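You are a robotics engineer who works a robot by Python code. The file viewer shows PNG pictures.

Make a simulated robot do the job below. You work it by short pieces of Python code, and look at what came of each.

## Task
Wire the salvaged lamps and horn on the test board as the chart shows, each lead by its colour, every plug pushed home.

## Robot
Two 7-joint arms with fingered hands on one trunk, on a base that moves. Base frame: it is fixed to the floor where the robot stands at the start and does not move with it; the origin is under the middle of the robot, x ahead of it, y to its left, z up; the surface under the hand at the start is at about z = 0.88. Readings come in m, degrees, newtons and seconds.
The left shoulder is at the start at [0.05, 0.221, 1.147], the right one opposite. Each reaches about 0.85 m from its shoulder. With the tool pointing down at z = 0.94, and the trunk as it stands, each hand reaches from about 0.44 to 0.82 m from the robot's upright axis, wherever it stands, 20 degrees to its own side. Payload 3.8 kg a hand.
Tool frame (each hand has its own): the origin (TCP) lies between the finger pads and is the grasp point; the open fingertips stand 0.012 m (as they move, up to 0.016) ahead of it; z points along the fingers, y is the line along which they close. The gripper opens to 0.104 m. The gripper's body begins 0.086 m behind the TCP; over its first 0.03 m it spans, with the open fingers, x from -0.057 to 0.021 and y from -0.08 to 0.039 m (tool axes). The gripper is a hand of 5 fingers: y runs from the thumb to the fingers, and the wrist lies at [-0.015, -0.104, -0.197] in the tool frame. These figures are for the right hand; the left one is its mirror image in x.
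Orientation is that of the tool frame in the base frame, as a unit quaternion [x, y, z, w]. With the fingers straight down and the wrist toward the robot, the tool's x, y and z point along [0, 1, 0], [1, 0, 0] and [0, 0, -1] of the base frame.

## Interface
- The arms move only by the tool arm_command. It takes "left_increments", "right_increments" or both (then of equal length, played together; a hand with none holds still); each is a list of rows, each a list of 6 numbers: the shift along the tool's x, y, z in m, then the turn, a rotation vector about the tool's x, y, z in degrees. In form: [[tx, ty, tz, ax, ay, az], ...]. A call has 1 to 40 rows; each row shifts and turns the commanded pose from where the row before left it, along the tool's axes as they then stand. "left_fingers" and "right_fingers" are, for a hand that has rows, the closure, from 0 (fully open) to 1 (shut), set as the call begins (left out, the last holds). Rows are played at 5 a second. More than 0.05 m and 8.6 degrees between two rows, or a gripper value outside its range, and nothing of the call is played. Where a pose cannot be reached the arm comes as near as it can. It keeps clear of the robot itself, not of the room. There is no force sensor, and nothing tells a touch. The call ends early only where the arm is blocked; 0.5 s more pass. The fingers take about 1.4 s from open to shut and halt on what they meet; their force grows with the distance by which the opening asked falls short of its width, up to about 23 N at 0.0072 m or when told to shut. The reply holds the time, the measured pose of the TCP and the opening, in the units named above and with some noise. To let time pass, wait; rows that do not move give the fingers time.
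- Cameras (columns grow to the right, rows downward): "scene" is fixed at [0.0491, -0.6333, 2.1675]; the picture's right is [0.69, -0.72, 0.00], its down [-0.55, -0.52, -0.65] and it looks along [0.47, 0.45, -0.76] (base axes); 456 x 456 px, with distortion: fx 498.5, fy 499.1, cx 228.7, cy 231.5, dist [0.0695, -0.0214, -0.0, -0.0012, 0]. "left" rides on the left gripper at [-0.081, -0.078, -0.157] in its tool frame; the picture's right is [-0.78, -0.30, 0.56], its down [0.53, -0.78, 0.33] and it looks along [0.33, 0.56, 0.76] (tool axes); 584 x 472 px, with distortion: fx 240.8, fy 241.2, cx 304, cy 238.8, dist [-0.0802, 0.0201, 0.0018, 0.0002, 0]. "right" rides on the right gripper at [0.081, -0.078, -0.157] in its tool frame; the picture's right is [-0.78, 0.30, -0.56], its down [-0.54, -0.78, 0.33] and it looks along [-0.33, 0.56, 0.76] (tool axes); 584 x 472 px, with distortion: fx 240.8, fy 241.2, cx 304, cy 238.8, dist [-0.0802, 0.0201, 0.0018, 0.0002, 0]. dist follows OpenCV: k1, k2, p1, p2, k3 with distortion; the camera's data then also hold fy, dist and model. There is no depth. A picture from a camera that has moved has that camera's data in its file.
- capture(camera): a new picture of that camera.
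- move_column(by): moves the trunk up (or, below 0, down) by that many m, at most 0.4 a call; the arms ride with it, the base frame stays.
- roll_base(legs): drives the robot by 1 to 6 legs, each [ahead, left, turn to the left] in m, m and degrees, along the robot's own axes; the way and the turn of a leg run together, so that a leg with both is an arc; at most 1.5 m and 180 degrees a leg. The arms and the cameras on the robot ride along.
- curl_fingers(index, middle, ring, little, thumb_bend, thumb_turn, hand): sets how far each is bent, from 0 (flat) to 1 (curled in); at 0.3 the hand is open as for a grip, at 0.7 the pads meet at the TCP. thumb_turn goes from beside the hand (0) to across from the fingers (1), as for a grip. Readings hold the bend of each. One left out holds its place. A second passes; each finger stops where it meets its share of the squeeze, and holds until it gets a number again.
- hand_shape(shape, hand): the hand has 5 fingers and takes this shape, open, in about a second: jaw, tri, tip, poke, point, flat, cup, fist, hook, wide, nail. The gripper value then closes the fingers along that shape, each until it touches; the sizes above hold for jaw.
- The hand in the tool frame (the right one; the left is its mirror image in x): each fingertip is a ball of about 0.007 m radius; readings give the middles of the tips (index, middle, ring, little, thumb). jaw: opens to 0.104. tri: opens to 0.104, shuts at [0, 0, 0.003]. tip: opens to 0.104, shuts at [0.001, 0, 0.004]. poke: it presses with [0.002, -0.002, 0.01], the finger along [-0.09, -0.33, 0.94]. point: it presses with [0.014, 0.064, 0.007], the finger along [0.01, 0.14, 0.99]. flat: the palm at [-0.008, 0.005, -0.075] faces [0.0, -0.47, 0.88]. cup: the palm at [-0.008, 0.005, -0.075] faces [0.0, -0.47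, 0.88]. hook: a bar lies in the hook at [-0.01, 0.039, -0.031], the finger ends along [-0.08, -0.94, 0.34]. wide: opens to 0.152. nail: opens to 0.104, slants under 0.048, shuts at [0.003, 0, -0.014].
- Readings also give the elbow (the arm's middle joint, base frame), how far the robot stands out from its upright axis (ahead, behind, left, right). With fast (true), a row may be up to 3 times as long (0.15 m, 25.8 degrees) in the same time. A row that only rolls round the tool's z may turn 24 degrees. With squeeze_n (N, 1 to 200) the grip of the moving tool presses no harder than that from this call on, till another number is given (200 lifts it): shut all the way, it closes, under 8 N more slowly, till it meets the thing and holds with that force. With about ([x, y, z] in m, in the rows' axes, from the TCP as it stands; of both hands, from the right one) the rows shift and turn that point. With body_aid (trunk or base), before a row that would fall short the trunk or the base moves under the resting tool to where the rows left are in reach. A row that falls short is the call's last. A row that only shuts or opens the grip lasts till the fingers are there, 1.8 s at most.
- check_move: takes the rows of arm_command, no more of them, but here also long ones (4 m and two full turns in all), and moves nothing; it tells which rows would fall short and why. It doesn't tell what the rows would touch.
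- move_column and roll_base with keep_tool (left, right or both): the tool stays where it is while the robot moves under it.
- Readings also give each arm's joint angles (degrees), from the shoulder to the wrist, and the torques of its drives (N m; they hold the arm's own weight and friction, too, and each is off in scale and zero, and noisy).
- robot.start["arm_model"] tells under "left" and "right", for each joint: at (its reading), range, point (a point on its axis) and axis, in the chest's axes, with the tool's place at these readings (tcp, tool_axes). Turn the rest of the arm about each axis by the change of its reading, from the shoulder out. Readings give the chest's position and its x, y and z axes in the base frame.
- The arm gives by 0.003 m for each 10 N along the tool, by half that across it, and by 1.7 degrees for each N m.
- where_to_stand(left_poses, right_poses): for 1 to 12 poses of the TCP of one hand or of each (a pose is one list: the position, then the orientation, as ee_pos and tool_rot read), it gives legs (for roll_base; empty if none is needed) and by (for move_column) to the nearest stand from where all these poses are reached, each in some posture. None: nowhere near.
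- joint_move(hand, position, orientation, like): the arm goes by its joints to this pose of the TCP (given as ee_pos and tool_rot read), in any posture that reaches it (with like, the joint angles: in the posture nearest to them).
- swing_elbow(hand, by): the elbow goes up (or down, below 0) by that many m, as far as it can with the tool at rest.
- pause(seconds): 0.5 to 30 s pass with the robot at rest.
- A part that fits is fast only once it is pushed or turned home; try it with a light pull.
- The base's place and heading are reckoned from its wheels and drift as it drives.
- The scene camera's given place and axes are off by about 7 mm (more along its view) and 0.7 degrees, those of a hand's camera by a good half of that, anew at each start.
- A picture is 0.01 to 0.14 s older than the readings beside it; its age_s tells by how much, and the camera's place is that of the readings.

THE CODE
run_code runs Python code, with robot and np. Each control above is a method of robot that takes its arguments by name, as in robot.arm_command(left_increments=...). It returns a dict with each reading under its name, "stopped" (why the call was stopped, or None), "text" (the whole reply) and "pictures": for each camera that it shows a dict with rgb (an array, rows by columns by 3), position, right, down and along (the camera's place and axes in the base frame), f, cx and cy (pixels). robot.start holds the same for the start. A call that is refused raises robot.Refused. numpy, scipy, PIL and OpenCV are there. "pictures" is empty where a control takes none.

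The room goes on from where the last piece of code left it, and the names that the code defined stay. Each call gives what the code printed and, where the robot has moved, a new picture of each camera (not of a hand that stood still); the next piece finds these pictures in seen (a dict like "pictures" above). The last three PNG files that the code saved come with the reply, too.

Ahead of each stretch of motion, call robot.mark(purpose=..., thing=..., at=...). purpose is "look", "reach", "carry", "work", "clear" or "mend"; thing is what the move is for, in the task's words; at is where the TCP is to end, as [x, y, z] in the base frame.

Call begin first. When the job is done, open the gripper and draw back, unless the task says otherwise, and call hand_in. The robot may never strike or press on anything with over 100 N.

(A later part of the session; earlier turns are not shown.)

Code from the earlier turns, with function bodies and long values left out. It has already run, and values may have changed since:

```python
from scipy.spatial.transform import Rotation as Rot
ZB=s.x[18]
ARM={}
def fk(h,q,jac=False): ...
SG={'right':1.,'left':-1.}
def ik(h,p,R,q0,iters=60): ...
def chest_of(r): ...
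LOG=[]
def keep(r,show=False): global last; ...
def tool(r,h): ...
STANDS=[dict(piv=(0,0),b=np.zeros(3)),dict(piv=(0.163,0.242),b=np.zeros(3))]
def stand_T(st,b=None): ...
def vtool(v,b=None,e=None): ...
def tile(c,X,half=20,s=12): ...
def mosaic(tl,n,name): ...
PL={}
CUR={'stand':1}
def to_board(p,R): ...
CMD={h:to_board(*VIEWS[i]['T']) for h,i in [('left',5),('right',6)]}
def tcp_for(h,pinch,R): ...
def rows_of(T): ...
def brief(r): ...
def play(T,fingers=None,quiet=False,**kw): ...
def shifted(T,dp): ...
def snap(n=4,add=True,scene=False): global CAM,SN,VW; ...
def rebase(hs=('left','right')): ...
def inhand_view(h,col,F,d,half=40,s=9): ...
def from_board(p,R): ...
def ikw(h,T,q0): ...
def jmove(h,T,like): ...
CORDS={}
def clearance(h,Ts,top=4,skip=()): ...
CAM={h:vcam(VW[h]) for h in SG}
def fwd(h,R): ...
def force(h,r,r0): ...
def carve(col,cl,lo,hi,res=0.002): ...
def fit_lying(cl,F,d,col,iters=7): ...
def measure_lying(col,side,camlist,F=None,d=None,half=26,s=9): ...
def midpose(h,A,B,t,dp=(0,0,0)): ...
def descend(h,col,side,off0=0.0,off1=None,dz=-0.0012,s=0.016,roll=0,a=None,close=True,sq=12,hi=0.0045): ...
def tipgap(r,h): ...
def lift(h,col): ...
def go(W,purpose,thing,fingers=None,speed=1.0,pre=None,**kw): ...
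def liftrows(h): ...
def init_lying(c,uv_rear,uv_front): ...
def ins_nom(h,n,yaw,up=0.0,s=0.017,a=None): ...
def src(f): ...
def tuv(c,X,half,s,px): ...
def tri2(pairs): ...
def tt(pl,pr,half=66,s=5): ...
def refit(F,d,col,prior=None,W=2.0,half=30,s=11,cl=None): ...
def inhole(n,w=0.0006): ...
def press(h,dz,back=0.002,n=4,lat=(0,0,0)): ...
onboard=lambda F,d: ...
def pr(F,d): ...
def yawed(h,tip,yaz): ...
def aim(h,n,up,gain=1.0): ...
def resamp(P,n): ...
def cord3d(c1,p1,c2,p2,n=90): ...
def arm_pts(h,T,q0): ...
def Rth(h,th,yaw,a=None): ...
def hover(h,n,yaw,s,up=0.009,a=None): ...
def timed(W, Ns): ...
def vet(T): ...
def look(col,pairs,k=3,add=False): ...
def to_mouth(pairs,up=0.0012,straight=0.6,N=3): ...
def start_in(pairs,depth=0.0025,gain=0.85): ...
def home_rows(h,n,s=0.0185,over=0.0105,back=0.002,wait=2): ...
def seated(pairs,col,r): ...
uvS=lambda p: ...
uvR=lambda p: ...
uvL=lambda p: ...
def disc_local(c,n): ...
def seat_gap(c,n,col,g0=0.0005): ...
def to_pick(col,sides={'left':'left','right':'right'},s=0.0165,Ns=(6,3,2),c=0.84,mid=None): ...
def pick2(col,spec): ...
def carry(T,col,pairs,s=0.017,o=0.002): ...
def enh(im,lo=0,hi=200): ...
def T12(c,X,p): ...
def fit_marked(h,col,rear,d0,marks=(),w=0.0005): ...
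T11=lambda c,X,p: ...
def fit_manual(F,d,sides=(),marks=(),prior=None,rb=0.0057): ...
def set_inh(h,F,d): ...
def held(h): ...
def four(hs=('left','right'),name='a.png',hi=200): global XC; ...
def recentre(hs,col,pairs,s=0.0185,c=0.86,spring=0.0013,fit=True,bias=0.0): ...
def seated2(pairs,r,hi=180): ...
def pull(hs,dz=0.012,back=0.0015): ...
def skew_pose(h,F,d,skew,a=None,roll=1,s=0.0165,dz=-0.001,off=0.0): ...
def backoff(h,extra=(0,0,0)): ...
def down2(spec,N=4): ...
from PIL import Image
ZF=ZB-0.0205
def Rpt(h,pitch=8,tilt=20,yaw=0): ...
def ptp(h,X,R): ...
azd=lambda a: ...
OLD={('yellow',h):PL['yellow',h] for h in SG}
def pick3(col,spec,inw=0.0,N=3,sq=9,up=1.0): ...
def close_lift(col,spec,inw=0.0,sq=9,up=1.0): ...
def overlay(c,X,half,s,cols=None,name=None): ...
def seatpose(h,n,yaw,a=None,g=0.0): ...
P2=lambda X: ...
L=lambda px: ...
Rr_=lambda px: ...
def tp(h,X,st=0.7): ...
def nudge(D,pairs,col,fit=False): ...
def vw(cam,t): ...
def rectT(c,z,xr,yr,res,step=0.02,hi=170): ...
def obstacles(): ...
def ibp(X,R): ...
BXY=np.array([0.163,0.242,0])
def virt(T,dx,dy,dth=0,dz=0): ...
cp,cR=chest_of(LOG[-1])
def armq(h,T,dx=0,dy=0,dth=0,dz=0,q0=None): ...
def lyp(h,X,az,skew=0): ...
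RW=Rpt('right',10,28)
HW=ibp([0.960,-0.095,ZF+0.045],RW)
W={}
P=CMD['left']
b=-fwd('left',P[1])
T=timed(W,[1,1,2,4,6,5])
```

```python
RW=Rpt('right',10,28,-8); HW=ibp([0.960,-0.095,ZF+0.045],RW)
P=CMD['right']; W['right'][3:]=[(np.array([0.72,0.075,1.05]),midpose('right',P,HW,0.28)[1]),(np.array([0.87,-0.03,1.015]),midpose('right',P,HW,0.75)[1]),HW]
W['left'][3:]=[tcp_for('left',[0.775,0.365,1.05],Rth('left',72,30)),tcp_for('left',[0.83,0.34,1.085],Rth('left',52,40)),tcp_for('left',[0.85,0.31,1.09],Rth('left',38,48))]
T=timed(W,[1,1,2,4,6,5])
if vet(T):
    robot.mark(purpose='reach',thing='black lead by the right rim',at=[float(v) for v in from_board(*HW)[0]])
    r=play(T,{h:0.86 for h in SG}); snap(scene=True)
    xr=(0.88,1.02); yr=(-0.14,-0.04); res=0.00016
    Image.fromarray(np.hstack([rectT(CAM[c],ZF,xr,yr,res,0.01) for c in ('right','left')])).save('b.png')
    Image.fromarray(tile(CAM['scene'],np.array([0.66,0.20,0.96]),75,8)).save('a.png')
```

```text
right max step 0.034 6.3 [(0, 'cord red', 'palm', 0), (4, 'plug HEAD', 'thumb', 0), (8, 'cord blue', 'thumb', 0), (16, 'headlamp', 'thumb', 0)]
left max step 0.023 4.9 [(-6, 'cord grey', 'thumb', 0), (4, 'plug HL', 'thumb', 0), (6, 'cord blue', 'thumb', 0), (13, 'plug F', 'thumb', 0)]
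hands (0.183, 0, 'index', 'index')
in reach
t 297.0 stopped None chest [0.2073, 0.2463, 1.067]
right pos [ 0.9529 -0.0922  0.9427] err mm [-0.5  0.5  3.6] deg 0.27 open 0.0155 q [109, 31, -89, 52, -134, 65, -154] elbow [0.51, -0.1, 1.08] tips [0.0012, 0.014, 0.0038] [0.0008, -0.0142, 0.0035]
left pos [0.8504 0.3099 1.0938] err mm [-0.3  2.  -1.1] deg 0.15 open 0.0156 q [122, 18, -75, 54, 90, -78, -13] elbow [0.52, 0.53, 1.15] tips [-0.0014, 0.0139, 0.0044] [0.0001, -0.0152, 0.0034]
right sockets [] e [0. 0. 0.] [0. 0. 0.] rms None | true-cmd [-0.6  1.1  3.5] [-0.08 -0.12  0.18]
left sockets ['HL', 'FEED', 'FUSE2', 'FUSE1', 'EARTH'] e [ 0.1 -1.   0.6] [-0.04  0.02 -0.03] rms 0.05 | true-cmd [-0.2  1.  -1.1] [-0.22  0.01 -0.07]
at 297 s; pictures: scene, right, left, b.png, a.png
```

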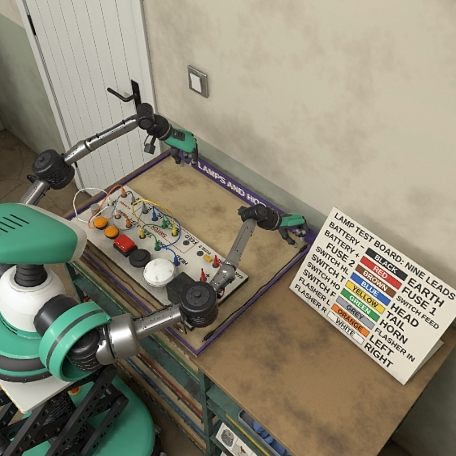

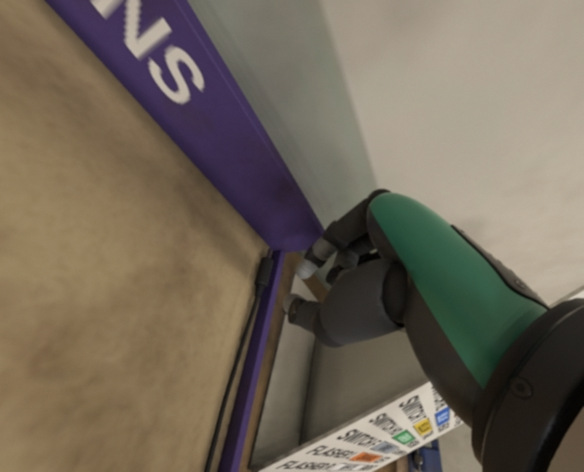

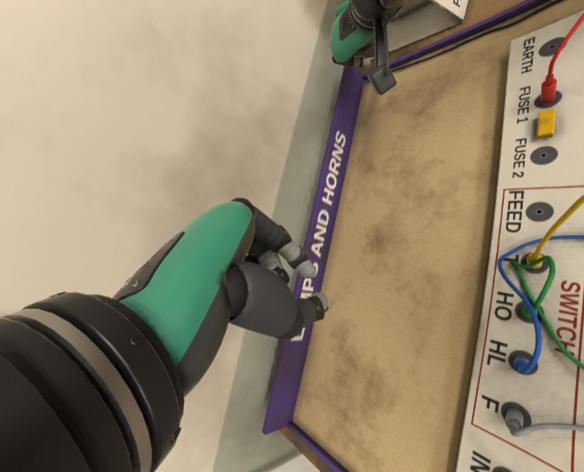

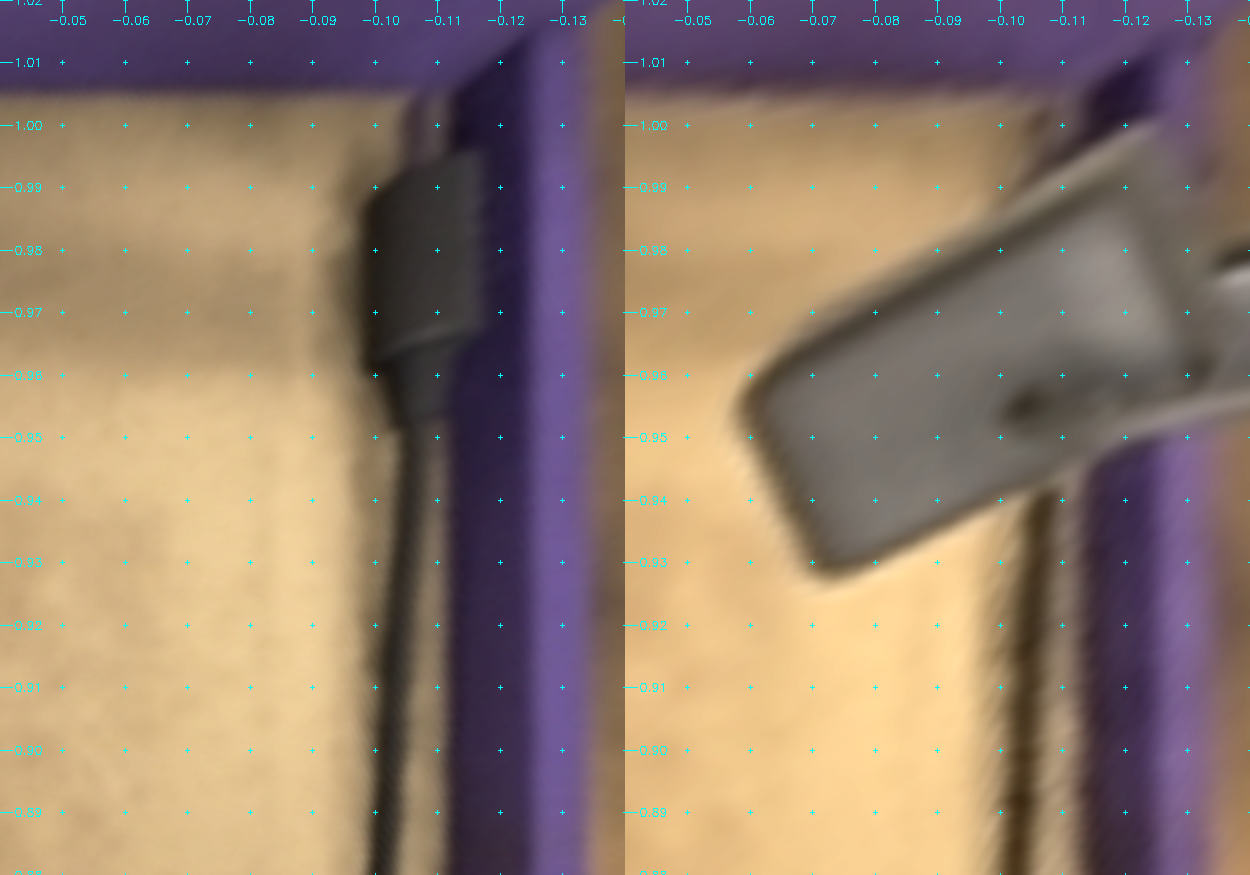

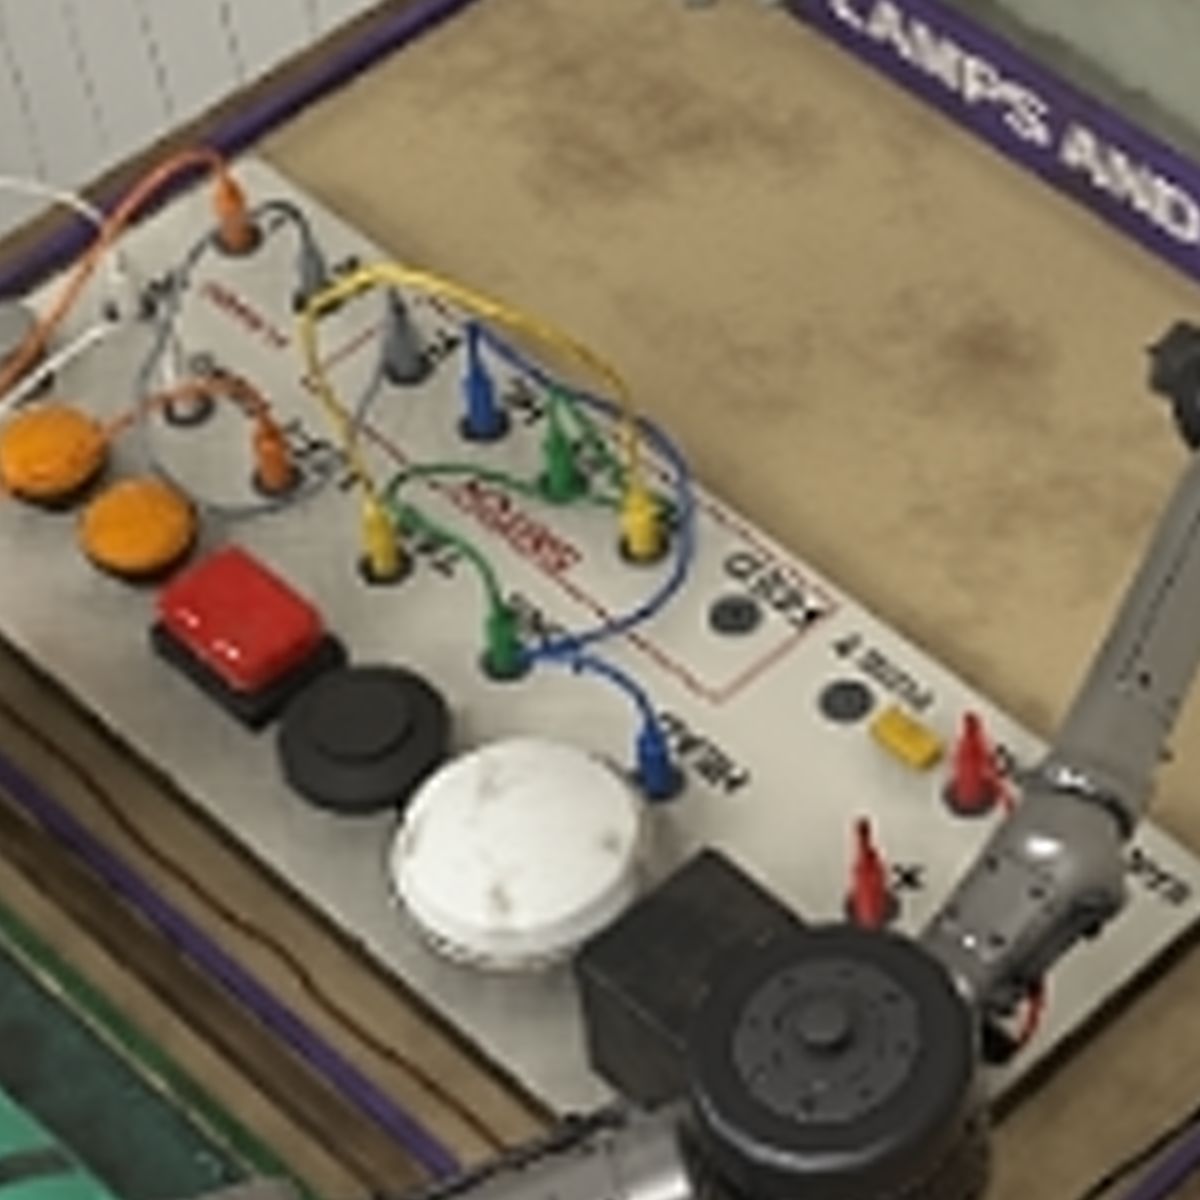

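```python
rebase(['right'])
IB=np.array([0.001,0.006,0.004])
Wp=[ibp([0.968,-0.107,ZF+0.026],RW),ibp([0.968,-0.1085,ZF+0.0155],RW),ibp([0.956,-0.1075,ZF+0.0115],RW),ibp([0.944,-0.1058,ZF+0.0075],RW),ibp([0.934,-0.1052,ZF+0.0060],RW)]
T=timed({'right':Wp},[3,2,2,2,2]); r0=LOG[-1]
if vet(T):
    robot.mark(purpose='work',thing='wedge black plug off the rim',at=[float(v) for v in from_board(*Wp[-1])[0]])
    r=play(T,{'right':1.0},squeeze_n=8); snap(add=False)
    p,R=vtool(VW['right']); print('index',p+R@np.array(r['right_fingertips'][0]),'thumb',p+R@np.array(r['right_fingertips'][4]),'ZF',ZF,'force',force('right',r,r0)[0])
    Image.fromarray(enh(tile(CAM['right'],p+[0.01,0.005,0],60,8),hi=150)).save('a.png')
```

```text
right max step 0.012 0.1 [(-3, 'tray', 'thumb', 9), (-2, 'rimR', 'index', 5), (6, 'wall', 'index', 1), (26, 'chart', 'little', 3)]
hands (0.206, 0, 'index', 'camera')
in reach
t 299.7 stopped None chest [0.2068, 0.2476, 1.0639]
right pos [ 0.9299 -0.1014  0.9025] err mm [2.3 2.4 1.9] deg 0.22 open 0.0 q [106, 38, -91, 64, -137, 64, -148] elbow [0.49, -0.13, 1.06] tips [0.0023, 0.0036, 0.0034] [-0.0014, -0.0053, 0.0018]
left pos [0.8514 0.3105 1.0938] err mm [ 0.7  2.6 -1.1] deg 0.3 open 0.0156 q [122, 18, -75, 54, 90, -78, -13] elbow [0.52, 0.53, 1.14] tips [-0.0014, 0.0139, 0.0044] [0.0001, -0.0152, 0.0034]
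right sockets [] e [0. 0. 0.] [0. 0. 0.] rms None | true-cmd [2.4 2.6 1.2] [ 0.04 -0.2   0.13]
left sockets ['HL', 'FEED', 'FUSE2', 'EARTH'] e [ 0.1 -1.2  0. ] [-0.04 -0.01 -0.08] rms 0.04 | true-cmd [ 0.2  1.9 -1.2] [-0.37  0.05 -0.03]
index [ 0.9341 -0.101   0.8983] thumb [ 0.9247 -0.103   0.9   ] ZF 0.8915829061864478 force [-3.9 -2.8 -2.7]
at 301 s; pictures: scene, right, a.png
```

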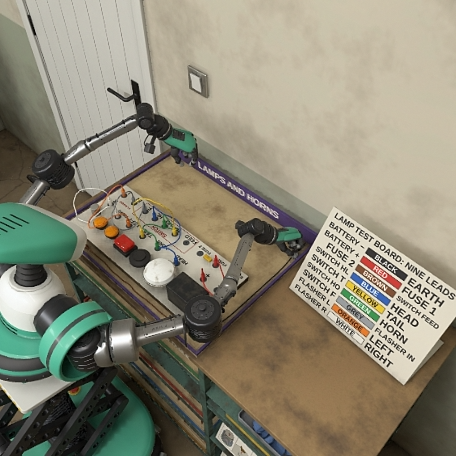

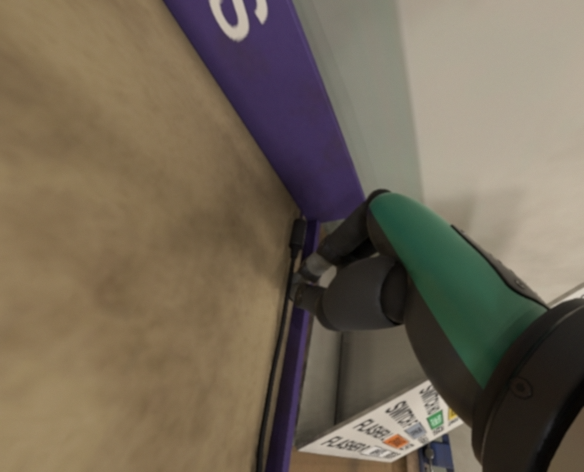

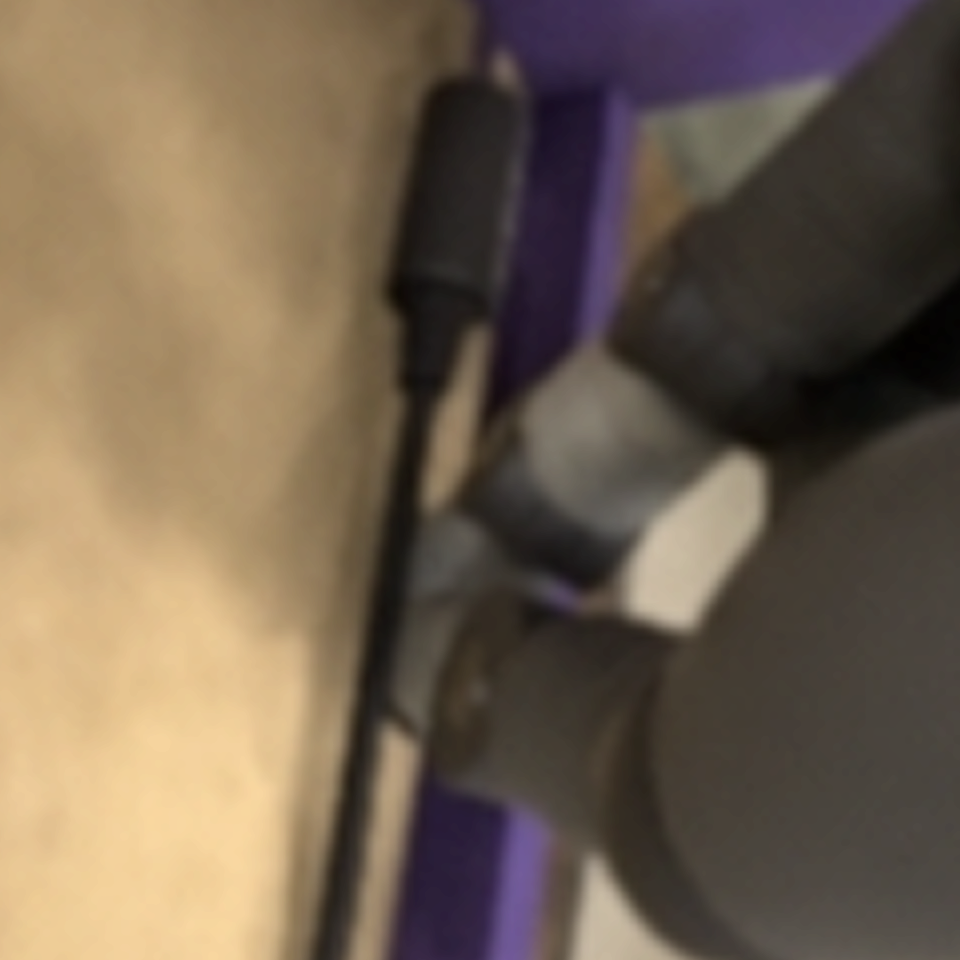

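```python
P=CMD['right']
Wp=[shifted(P,[0.006,0.010,0.0008]),shifted(P,[0.010,0.035,0.001]),shifted(P,[0.004,0.085,0.001])]
T=timed({'right':Wp},[2,2,4]); r0=LOG[-1]
robot.mark(purpose='work',thing='push black plug onto the open tray',at=[float(v) for v in from_board(*Wp[-1])[0]])
r=play(T); snap(add=False,scene=True)
p,R=vtool(VW['right']); print('index',p+R@np.array(r['right_fingertips'][0]),'thumb',p+R@np.array(r['right_fingertips'][4]))
xr=(0.70,1.02); yr=(-0.14,0.06); res=0.0004
Image.fromarray(np.hstack([rectT(CAM[c],ZF+0.004,xr,yr,res,0.02) for c in ('right','left','scene')])).save('b.png')
```

```text
t 302.8 stopped None chest [0.2077, 0.2464, 1.066]
right pos [ 0.9317 -0.0209  0.9019] err mm [ 0.2 -2.1  0.3] deg 0.19 open 0.0 q [106, 29, -92, 62, -138, 70, -142] elbow [0.51, -0.09, 1.07] tips [0.002, 0.0026, 0.0039] [-0.003, -0.0058, 0.0035]
left pos [0.8518 0.31   1.0938] err mm [ 1.1  2.1 -1.1] deg 0.4 open 0.0156 q [122, 18, -75, 54, 90, -78, -13] elbow [0.52, 0.53, 1.14] tips [-0.0014, 0.0139, 0.0044] [0.0001, -0.0152, 0.0034]
right sockets [] e [0. 0. 0.] [0. 0. 0.] rms None | true-cmd [-0.2 -1.2  0.4] [ 0.08  0.09 -0.1 ]
left sockets ['HL', 'FEED', 'FUSE2', 'EARTH'] e [-0.4 -0.9  0.5] [ 0.01  0.06 -0.03] rms 0.03 | true-cmd [-0.2  1.4 -1.3] [-0.36  0.11 -0.01]
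index [ 0.9345 -0.0203  0.8981] thumb [ 0.9256 -0.024   0.8995]
at 304 s; pictures: scene, right, b.png
```

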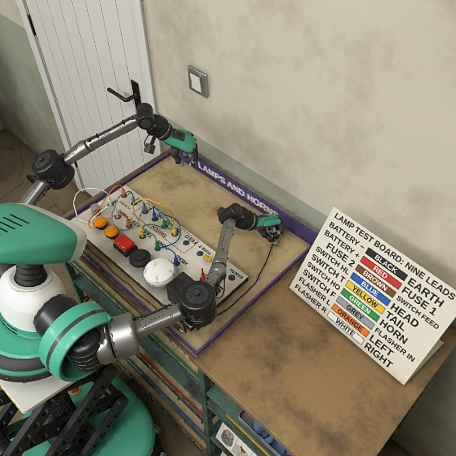

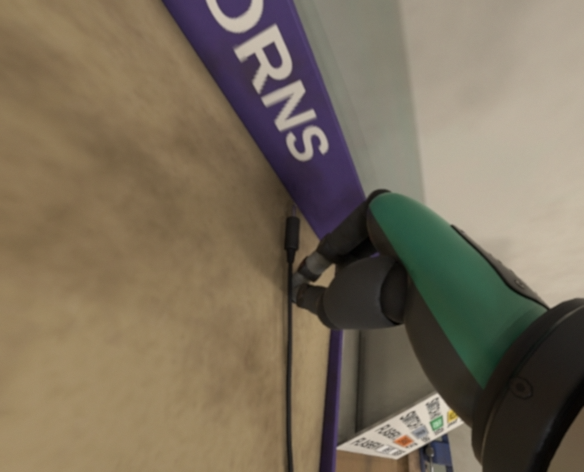

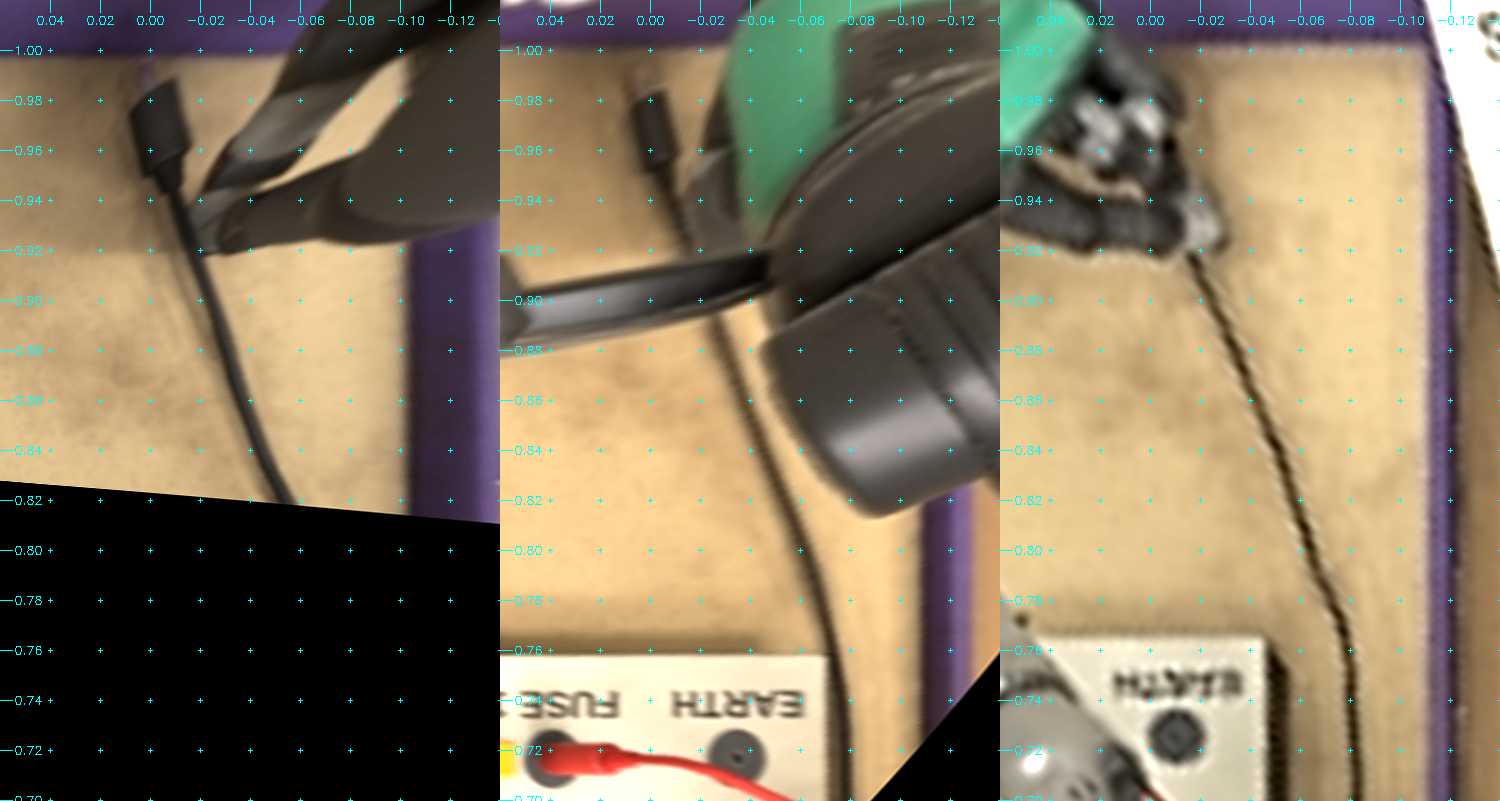

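```python
PL['black','far']=(np.array([0.980,0.003,ZB-0.015]),azd(18))
tl=measure_lying('black','far',[CAM['right'],CAM['left']],half=30,s=10); mosaic([enh(x,hi=150) for x in tl],2,'a.png')
Fb,db=PL['black','far']
for sk_ in (0,-8):
  Gq=skew_pose('left',Fb,db,sk_,dz=-0.004); print('skew',sk_,clearance('left',Gq,5,skip=('tray',)))
  for dy,dth in ((-0.15,0),(-0.18,0),(-0.21,0),(-0.15,-5)):
    print('  ',dy,dth,armq('left',Gq,0,dy,dth))
```

```text
black far [0.9769 0.0031 0.8975] az 13.0 moved [-3.1  0.1  0.5] [38, 39] [0.36 0.39 0.27 0.77 0.42] 0.18
skew 0 [(14, 'board', 'camera'), (25, 'plug FUSE1', 'camera'), (29, 'cord red', 'camera'), (33, 'wall', 'index'), (39, 'fuse', 'camera')]
   -0.15 0 ([107, -7, -102, 34, 89, -27, -45], 0.0, [0.53, 0.25, 1.06], 0.611)
   -0.18 0 ([110, 0, -106, 43, 89, -26, -41], 0.0, [0.54, 0.26, 1.07], 0.599)
   -0.21 0 ([112, 6, -109, 49, 90, -24, -40], 0.0, [0.54, 0.26, 1.08], 0.589)
   -0.15 -5 ([111, 5, -107, 49, 79, -26, -29], 0.0, [0.55, 0.28, 1.08], 0.589)
skew -8 [(13, 'board', 'camera'), (31, 'wall', 'index'), (35, 'plug FUSE1', 'camera'), (39, 'cord red', 'camera'), (56, 'fuse', 'camera')]
   -0.15 0 ([107, -11, -101, 31, 74, -31, -28], 0.0, [0.53, 0.24, 1.06], 0.613)
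   -0.18 0 ([109, -3, -104, 42, 71, -30, -23], 0.0, [0.53, 0.25, 1.07], 0.6)
   -0.21 0 ([110, 3, -106, 49, 71, -29, -20], 0.0, [0.54, 0.25, 1.08], 0.589)
   -0.15 -5 ([110, 2, -105, 47, 65, -33, -14], 0.0, [0.55, 0.27, 1.07], 0.592)
at 304 s; pictures: a.png
```

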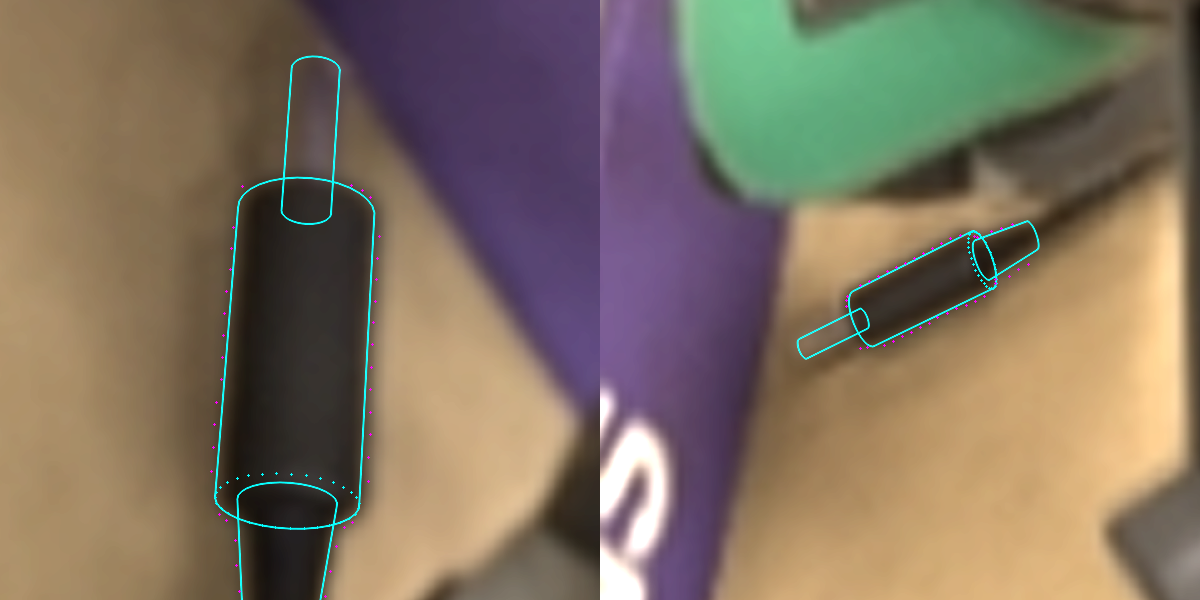

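```python
P=CMD['right']
Wp=[shifted(P,[0,-0.006,0.012]),shifted(P,[-0.03,-0.008,0.08]),(np.array([0.72,-0.01,1.075]),Rpt('right',8,28,-8))]
T=timed({'right':Wp},[1,3,7])
if vet(T):
    robot.mark(purpose='clear',thing='black lead',at=[float(v) for v in from_board(*Wp[-1])[0]])
    r=play(T,{'right':0.85})
    print(r['robot x, y, heading'] if 'robot x, y, heading' in r else [k for k in r])
```

```text
right max step 0.039 0.3 [(30, 'tray', 'thumb', 0), (42, 'wall', 'index', 0), (73, 'room', 'index', 0), (75, 'cord red', 'thumb', 9)]
hands (0.14, 4, 'index', 'camera')
in reach
t 306.2 stopped None chest [0.2079, 0.2464, 1.0659]
right pos [ 0.7216 -0.0088  1.0744] err mm [ 1.6  1.2 -0.6] deg 0.27 open 0.016 q [125, 52, -81, 110, -123, 106, -138] elbow [0.44, -0.19, 1.13] tips [0.0013, 0.0151, 0.0039] [-0.0004, -0.0165, 0.0032]
left pos [0.852  0.3101 1.0936] err mm [ 1.3  2.2 -1.3] deg 0.37 open 0.0156 q [122, 18, -75, 54, 90, -78, -13] elbow [0.52, 0.53, 1.14] tips [-0.0014, 0.0139, 0.0044] [0.0001, -0.0152, 0.0034]
[0.1654, 0.2462, 0.5]
at 306 s; pictures: scene, right
```

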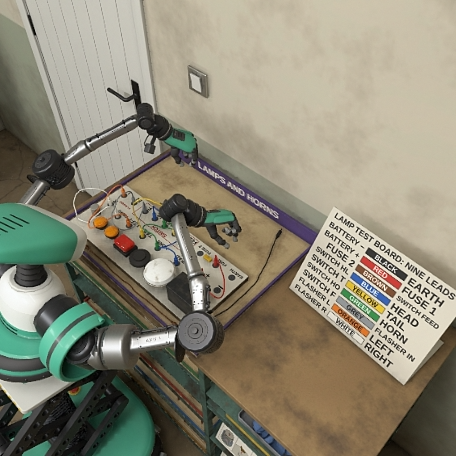

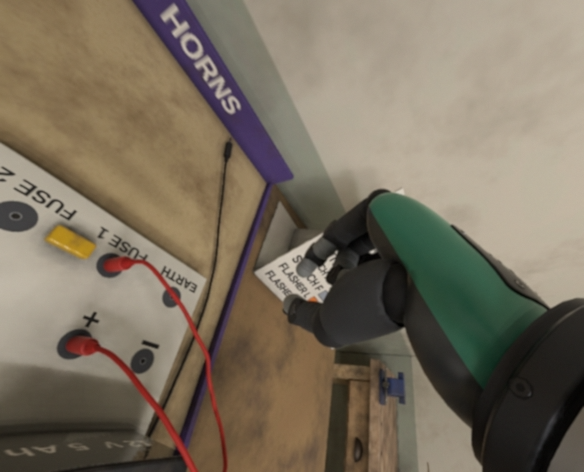

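```python
snap(scene=True); C_red=[CAM['right'],CAM['scene']]
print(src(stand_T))
robot.mark(purpose='reach',thing='black lead plug',at=[0.96,0.0,0.90])
r=keep(robot.roll_base(legs=[[-0.003,-0.19,0]])); print(r['stopped'],r['robot x, y, heading'],r['chest position'],r['clock'])
STANDS.append({'piv':tuple(r['robot x, y, heading'][:2]),'b':STANDS[1]['b'].copy()}); CUR['stand']=2
for h in SG: CMD[h]=to_board(*tool(r,h))
snap(scene=True); brief(r)
```

```text
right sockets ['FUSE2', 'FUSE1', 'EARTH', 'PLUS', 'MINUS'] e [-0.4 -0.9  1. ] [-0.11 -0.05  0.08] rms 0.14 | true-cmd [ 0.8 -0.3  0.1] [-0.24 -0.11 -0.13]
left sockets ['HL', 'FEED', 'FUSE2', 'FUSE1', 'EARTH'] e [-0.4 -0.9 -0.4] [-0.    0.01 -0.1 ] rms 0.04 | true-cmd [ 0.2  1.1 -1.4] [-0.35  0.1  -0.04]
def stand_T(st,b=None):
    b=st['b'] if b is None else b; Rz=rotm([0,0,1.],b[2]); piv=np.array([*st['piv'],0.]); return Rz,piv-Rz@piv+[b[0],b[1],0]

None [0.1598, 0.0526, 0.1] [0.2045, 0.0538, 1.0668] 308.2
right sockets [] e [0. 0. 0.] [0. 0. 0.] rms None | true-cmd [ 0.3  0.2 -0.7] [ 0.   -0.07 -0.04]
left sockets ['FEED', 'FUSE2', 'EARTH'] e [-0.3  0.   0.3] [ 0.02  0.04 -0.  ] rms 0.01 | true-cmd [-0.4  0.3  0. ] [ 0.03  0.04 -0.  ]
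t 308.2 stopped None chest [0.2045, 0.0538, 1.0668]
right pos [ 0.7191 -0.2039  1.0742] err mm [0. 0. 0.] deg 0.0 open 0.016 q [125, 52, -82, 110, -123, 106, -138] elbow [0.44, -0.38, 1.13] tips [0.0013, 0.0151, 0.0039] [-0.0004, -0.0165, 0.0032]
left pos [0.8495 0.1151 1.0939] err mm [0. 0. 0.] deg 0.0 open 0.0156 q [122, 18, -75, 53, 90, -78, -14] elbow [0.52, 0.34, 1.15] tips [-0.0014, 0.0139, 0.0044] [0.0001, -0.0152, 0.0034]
at 308 s; pictures: scene, right, left
```

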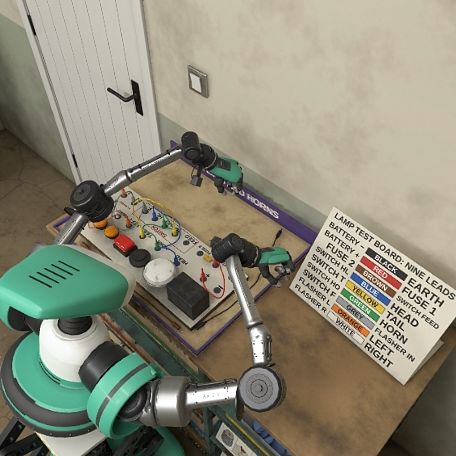

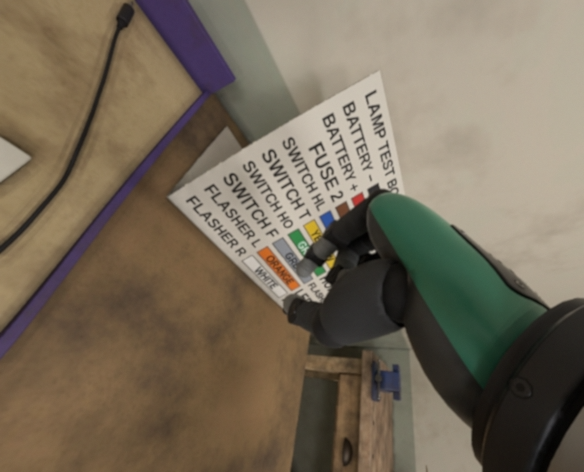

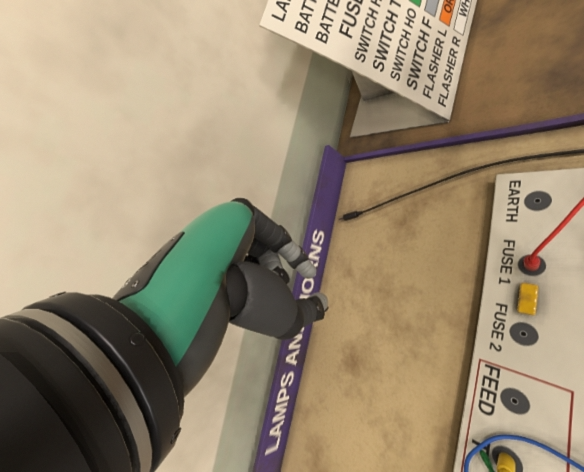

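```python
STANDS[2]['b']=STANDS[2]['b']+[0,0.0004,0]; BXY=np.array([0.160,0.050,0]); cp,cR=chest_of(LOG[-1])
tl=measure_lying('black','far',[CAM['left'],CAM['right']],half=30,s=10)
Fb,db=PL['black','far']; OLD['black','far']=PL['black','far']
SK={'left':0,'right':0}; AH={'left':42,'right':42}
G=skew_pose('left',Fb,db,0,dz=-0.001)
T=timed({'left':[shifted(G,[-0.012,0.008,0.10]),shifted(G,[0,0,0.05]),shifted(G,[0,0,0.022])]},[8,2,2])
q0=np.radians(LOG[-1]['left_joint angles'])
for t in T['left'][::2]: Pq,q0=arm_pts('left',t,q0)
print(Pq[3].round(2),np.degrees(q0).round())
print(robot.check_move(left_increments=rows_of([CMD['left'],T['left'][8],shifted(G,[0,0,-0.004])]))['text'][:200])
if vet(T):
    robot.mark(purpose='reach',thing='black lead plug',at=[float(v) for v in from_board(*G)[0]])
    r=play(T,{'left':0.85}); snap(scene=True)
    tl=measure_lying('black','far',[CAM['left']],half=40,s=8); mosaic([enh(x,hi=150) for x in tl],1,'a.png')
```

```text
black far [0.9792 0.0008 0.8957] az 16.6 moved [ 2.3 -2.4 -1.8] [40, 37] [0.42 0.13 0.38 0.35 0.35] 0.32
[0.54 0.25 1.06] [104.   1. -87.  43.  69. -35. -38.]
every row is in reach
left fingertips at the last pose, as now bent (base frame): [[0.966, -0.021, 0.892], [0.931, -0.012, 0.934], [0.934, -0.008, 0.952], [0.937, -0.005, 0.964], [0.958, 0.007, 0.893]
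left max step 0.03 5.7 [(20, 'tray', 'thumb', 10), (29, 'wall', 'index', 8), (36, 'cord red', 'camera', 10), (36, 'plug FUSE1', 'camera', 10)]
hands (0.097, 5, 'camera', 'camera')
in reach
t 310.9 stopped None chest [0.2042, 0.0547, 1.0673]
right pos [ 0.7192 -0.202   1.0756] err mm [0.1 1.9 1.4] deg 0.15 open 0.016 q [124, 52, -82, 110, -123, 106, -138] elbow [0.43, -0.38, 1.13] tips [0.0013, 0.0151, 0.0039] [-0.0004, -0.0165, 0.0032]
left pos [ 0.96   -0.0049  0.9199] err mm [-0.4  1.9 -1.8] deg 0.14 open 0.0163 q [104, 1, -87, 44, 68, -35, -38] elbow [0.53, 0.25, 1.05] tips [-0.0011, 0.0148, 0.004] [0.0001, -0.0152, 0.0034]
right sockets [] e [0. 0. 0.] [0. 0. 0.] rms None | true-cmd [-0.5  2.1  0.9] [-0.09 -0.1  -0.05]
left sockets [] e [0. 0. 0.] [0. 0. 0.] rms None | true-cmd [ 0.4  2.1 -2.3] [-0.08 -0.12  0.1 ]
black far [0.9717 0.0024 0.8971] az 15.3 moved [-7.5  1.6  1.3] [39] [0.72 0.18 0.15 0.64 0.36] 0.49
at 311 s; pictures: scene, left, a.png
```

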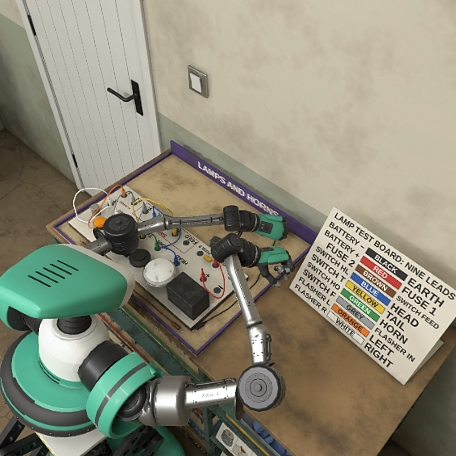

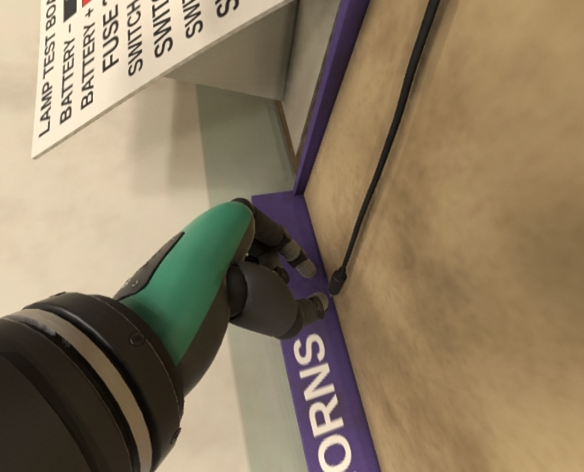

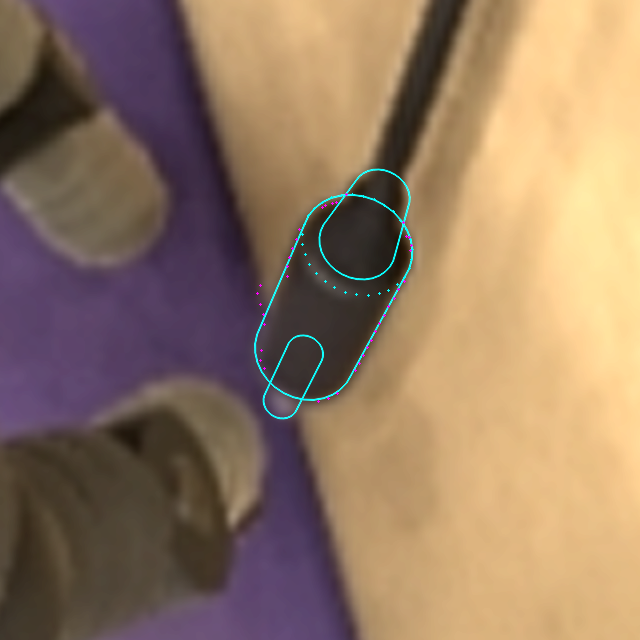

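```python
r=keep(robot.swing_elbow(hand='left',by=0.05)); brief(r)
snap(add=False)
tl=measure_lying('black','far',[CAM['left']],half=40,s=8)
xr=(0.92,1.03); yr=(-0.13,0.05); res=0.00016
Image.fromarray(rectT(CAM['left'],ZF,xr,yr,res,0.01)).save('b.png'); print(CAM['left']['position'])
```

```text
t 312.2 stopped None chest [0.2054, 0.056, 1.0654]
right pos [ 0.7196 -0.202   1.0758] err mm [0.5 1.9 1.6] deg 0.15 open 0.016 q [125, 52, -81, 110, -123, 106, -138] elbow [0.43, -0.38, 1.13] tips [0.0013, 0.0151, 0.0039] [-0.0004, -0.0165, 0.0032]
left pos [ 0.9602 -0.0052  0.92  ] err mm [-0.2  1.6 -1.7] deg 0.14 open 0.0163 q [116, -1, -117, 44, 96, -24, -34] elbow [0.53, 0.24, 1.1] tips [-0.0011, 0.0148, 0.004] [0.0001, -0.0152, 0.0034]
right sockets [] e [0. 0. 0.] [0. 0. 0.] rms None | true-cmd [-0.   2.1  1. ] [-0.09 -0.1  -0.05]
left sockets [] e [0. 0. 0.] [0. 0. 0.] rms None | true-cmd [ 0.6  1.8 -2.2] [-0.08 -0.12  0.11]
black far [0.9716 0.0024 0.8971] az 15.0 moved [-0.1 -0.  -0. ] [40] [0.74 0.18 0.15 0.65 0.36] 0.52
[0.7699 0.0209 0.9666]
at 312 s; pictures: scene, b.png
```

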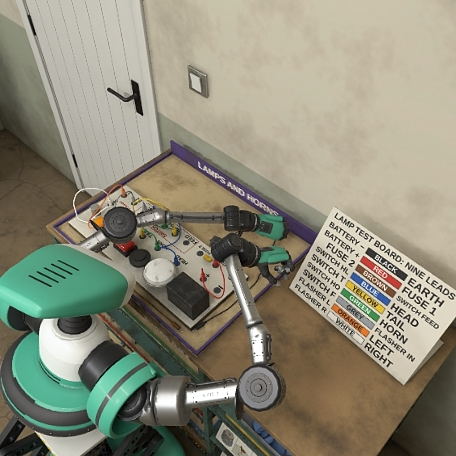

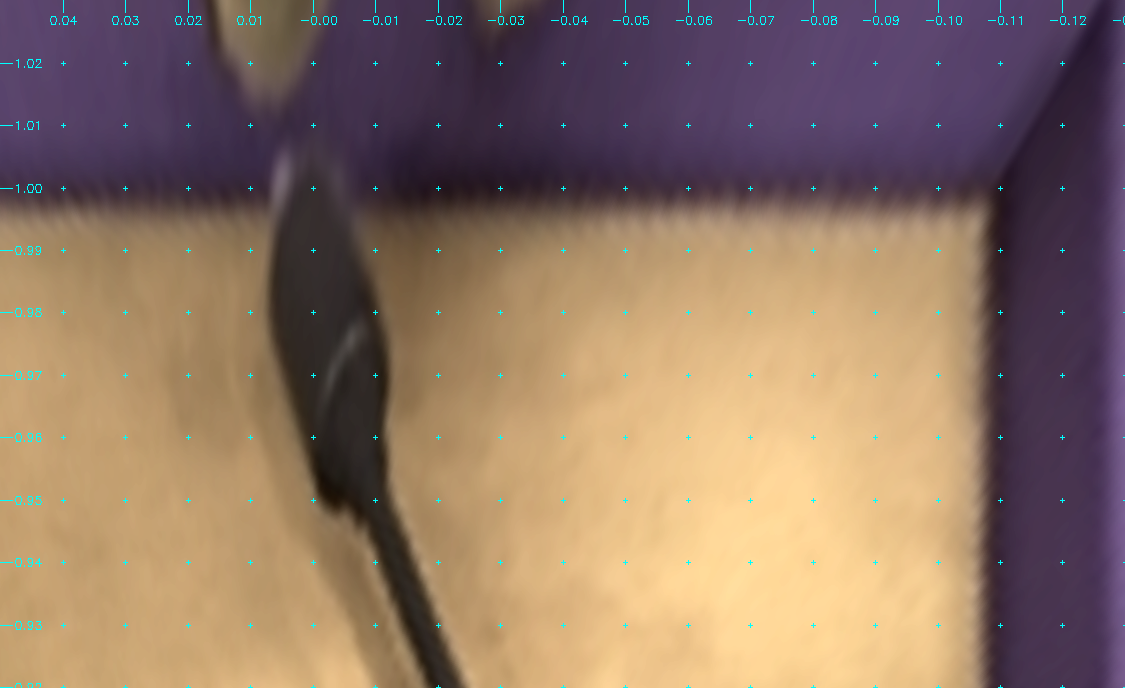

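```python
PL['black','far']=(np.array([0.9778,0.0019,ZB-0.015]),azd(15.5))
r=pick3('black',{'left':('black','far',0.0165,-0.0038,0.0005)},inw=1.5,N=4,up=0.7)
if r: brief(r)
```

```text
left down: err [0.2 0.4 4. ] tips [-0.0011, 0.0148, 0.004] [0.0012, -0.0154, 0.0025] force [-2.7  0.6 -0.7] elbow [0.531 0.244 1.097]
tips not seated as expected
right sockets [] e [0. 0. 0.] [0. 0. 0.] rms None | true-cmd [-0.7  2.   1.2] [-0.09 -0.11 -0.05]
left sockets [] e [0. 0. 0.] [0. 0. 0.] rms None | true-cmd [-0.   0.5  3.6] [-0.11 -0.29 -0.12]
at 313 s; pictures: scene, left, a.png
```

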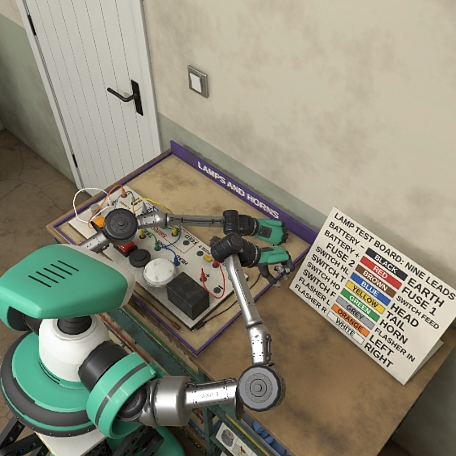

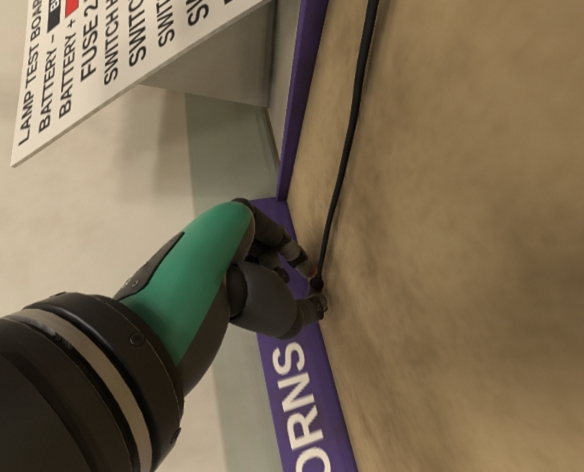

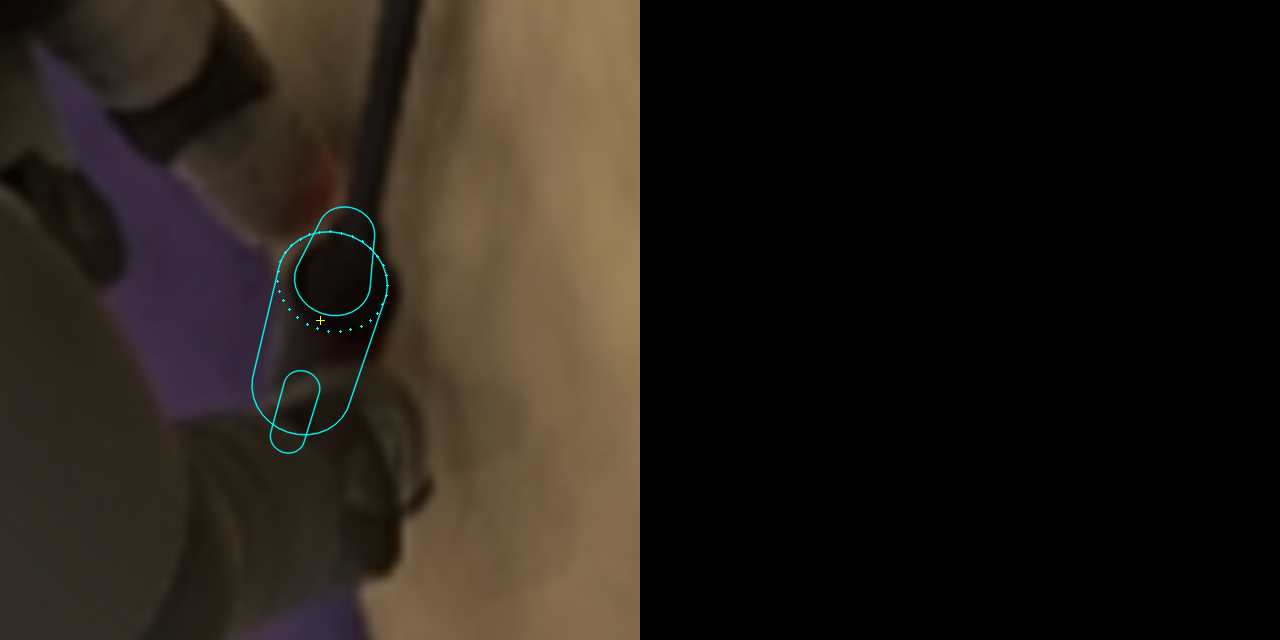

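```python
r0=LOG[-2]
r=play({'left':[CMD['left'],shifted(CMD['left'],[0,0,-0.002]),shifted(CMD['left'],[0,0,-0.003])]},quiet=True)
p,R=to_board(*tool(r,'left')); print(p,(p-CMD['left'][0])*1e3,force('left',r,r0)[0],r['left_fingertips'][0],r['left_fingertips'][4])
snap(add=False); mosaic([enh(inhand_view('left','black',*PL['black','far'],half=40,s=8),hi=120)],1,'a.png')
```

```text
[ 0.9604 -0.0056  0.899 ] [1.4276 0.2485 5.137 ] [-2.9  0.6 -4.7] [0.0001, 0.0153, 0.0032] [0.0012, -0.0154, 0.0025]
right sockets [] e [0. 0. 0.] [0. 0. 0.] rms None | true-cmd [-1.2  2.3  0.2] [-0.12 -0.12 -0.07]
left sockets [] e [0. 0. 0.] [0. 0. 0.] rms None | true-cmd [-0.1  0.4  6.3] [-0.12 -0.39 -0.16]
at 314 s; pictures: scene, a.png
```

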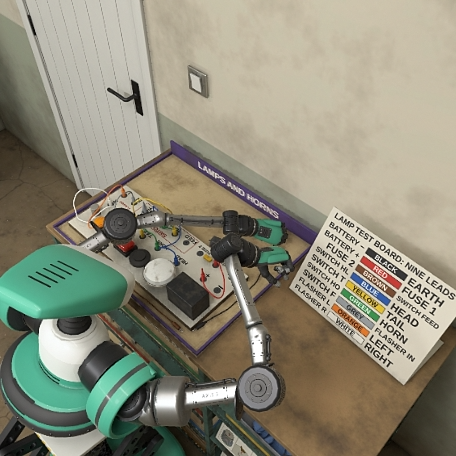

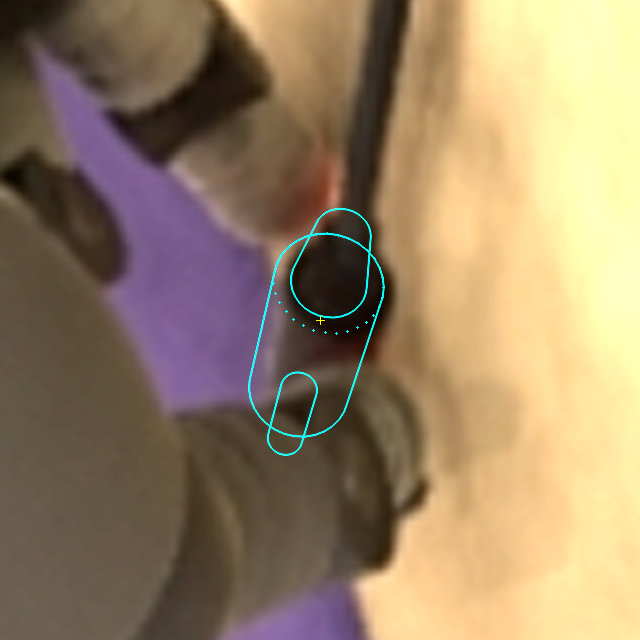

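```python
r=close_lift('black',{'left':('black','far',0.0165,-0.0038,0.0005)},inw=1.5,up=0.9); brief(r)
print(len(resamp(CORDS['red'],5)))
cr_,cs_=C_red
Image.fromarray(np.hstack([overlay(cr_,np.array([0.65,-0.01,0.97]),110,4,cols=['red']),overlay(CAM['scene'],np.array([0.65,-0.01,0.96]),55,8,cols=['red'])])).save('b.png')
```

```text
closed {'left': 23.7}
lifted {'left': 21.7}
right sockets [] e [0. 0. 0.] [0. 0. 0.] rms None | true-cmd [-0.5  2.7  0.1] [-0.04 -0.11  0.02]
left sockets [] e [0. 0. 0.] [0. 0. 0.] rms None | true-cmd [-0.4  0.7  2.5] [-0.14 -0.17 -0.26]
t 317.5 stopped None chest [0.2048, 0.0546, 1.0653]
right pos [ 0.7184 -0.2011  1.075 ] err mm [-0.7  2.8  0.8] deg 0.18 open 0.016 q [125, 52, -81, 110, -123, 106, -138] elbow [0.43, -0.38, 1.13] tips [0.0013, 0.0151, 0.0039] [-0.0004, -0.0165, 0.0032]
left pos [ 0.9496 -0.0074  0.9248] err mm [-0.7  0.8  2.1] deg 0.37 open 0.0035 q [119, 0, -119, 48, 96, -23, -32] elbow [0.53, 0.25, 1.11] tips [-0.0015, 0.0119, 0.0043] [-0.0001, -0.0097, 0.0026]
5
Traceback (most recent call last):
  File "code267", line 4, in <module>
    Image.fromarray(np.hstack([overlay(cr_,np.array([0.65,-0.01,0.97]),110,4,cols=['red']),overlay(CAM['scene'],np.array([0.65,-0.01,0.96]),55,8,cols=['red'])])).save('b.png')
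                                                                                                   ~~~^^^^^^^^^
KeyError: 'scene'
at 318 s; pictures: scene, left, a.png
```

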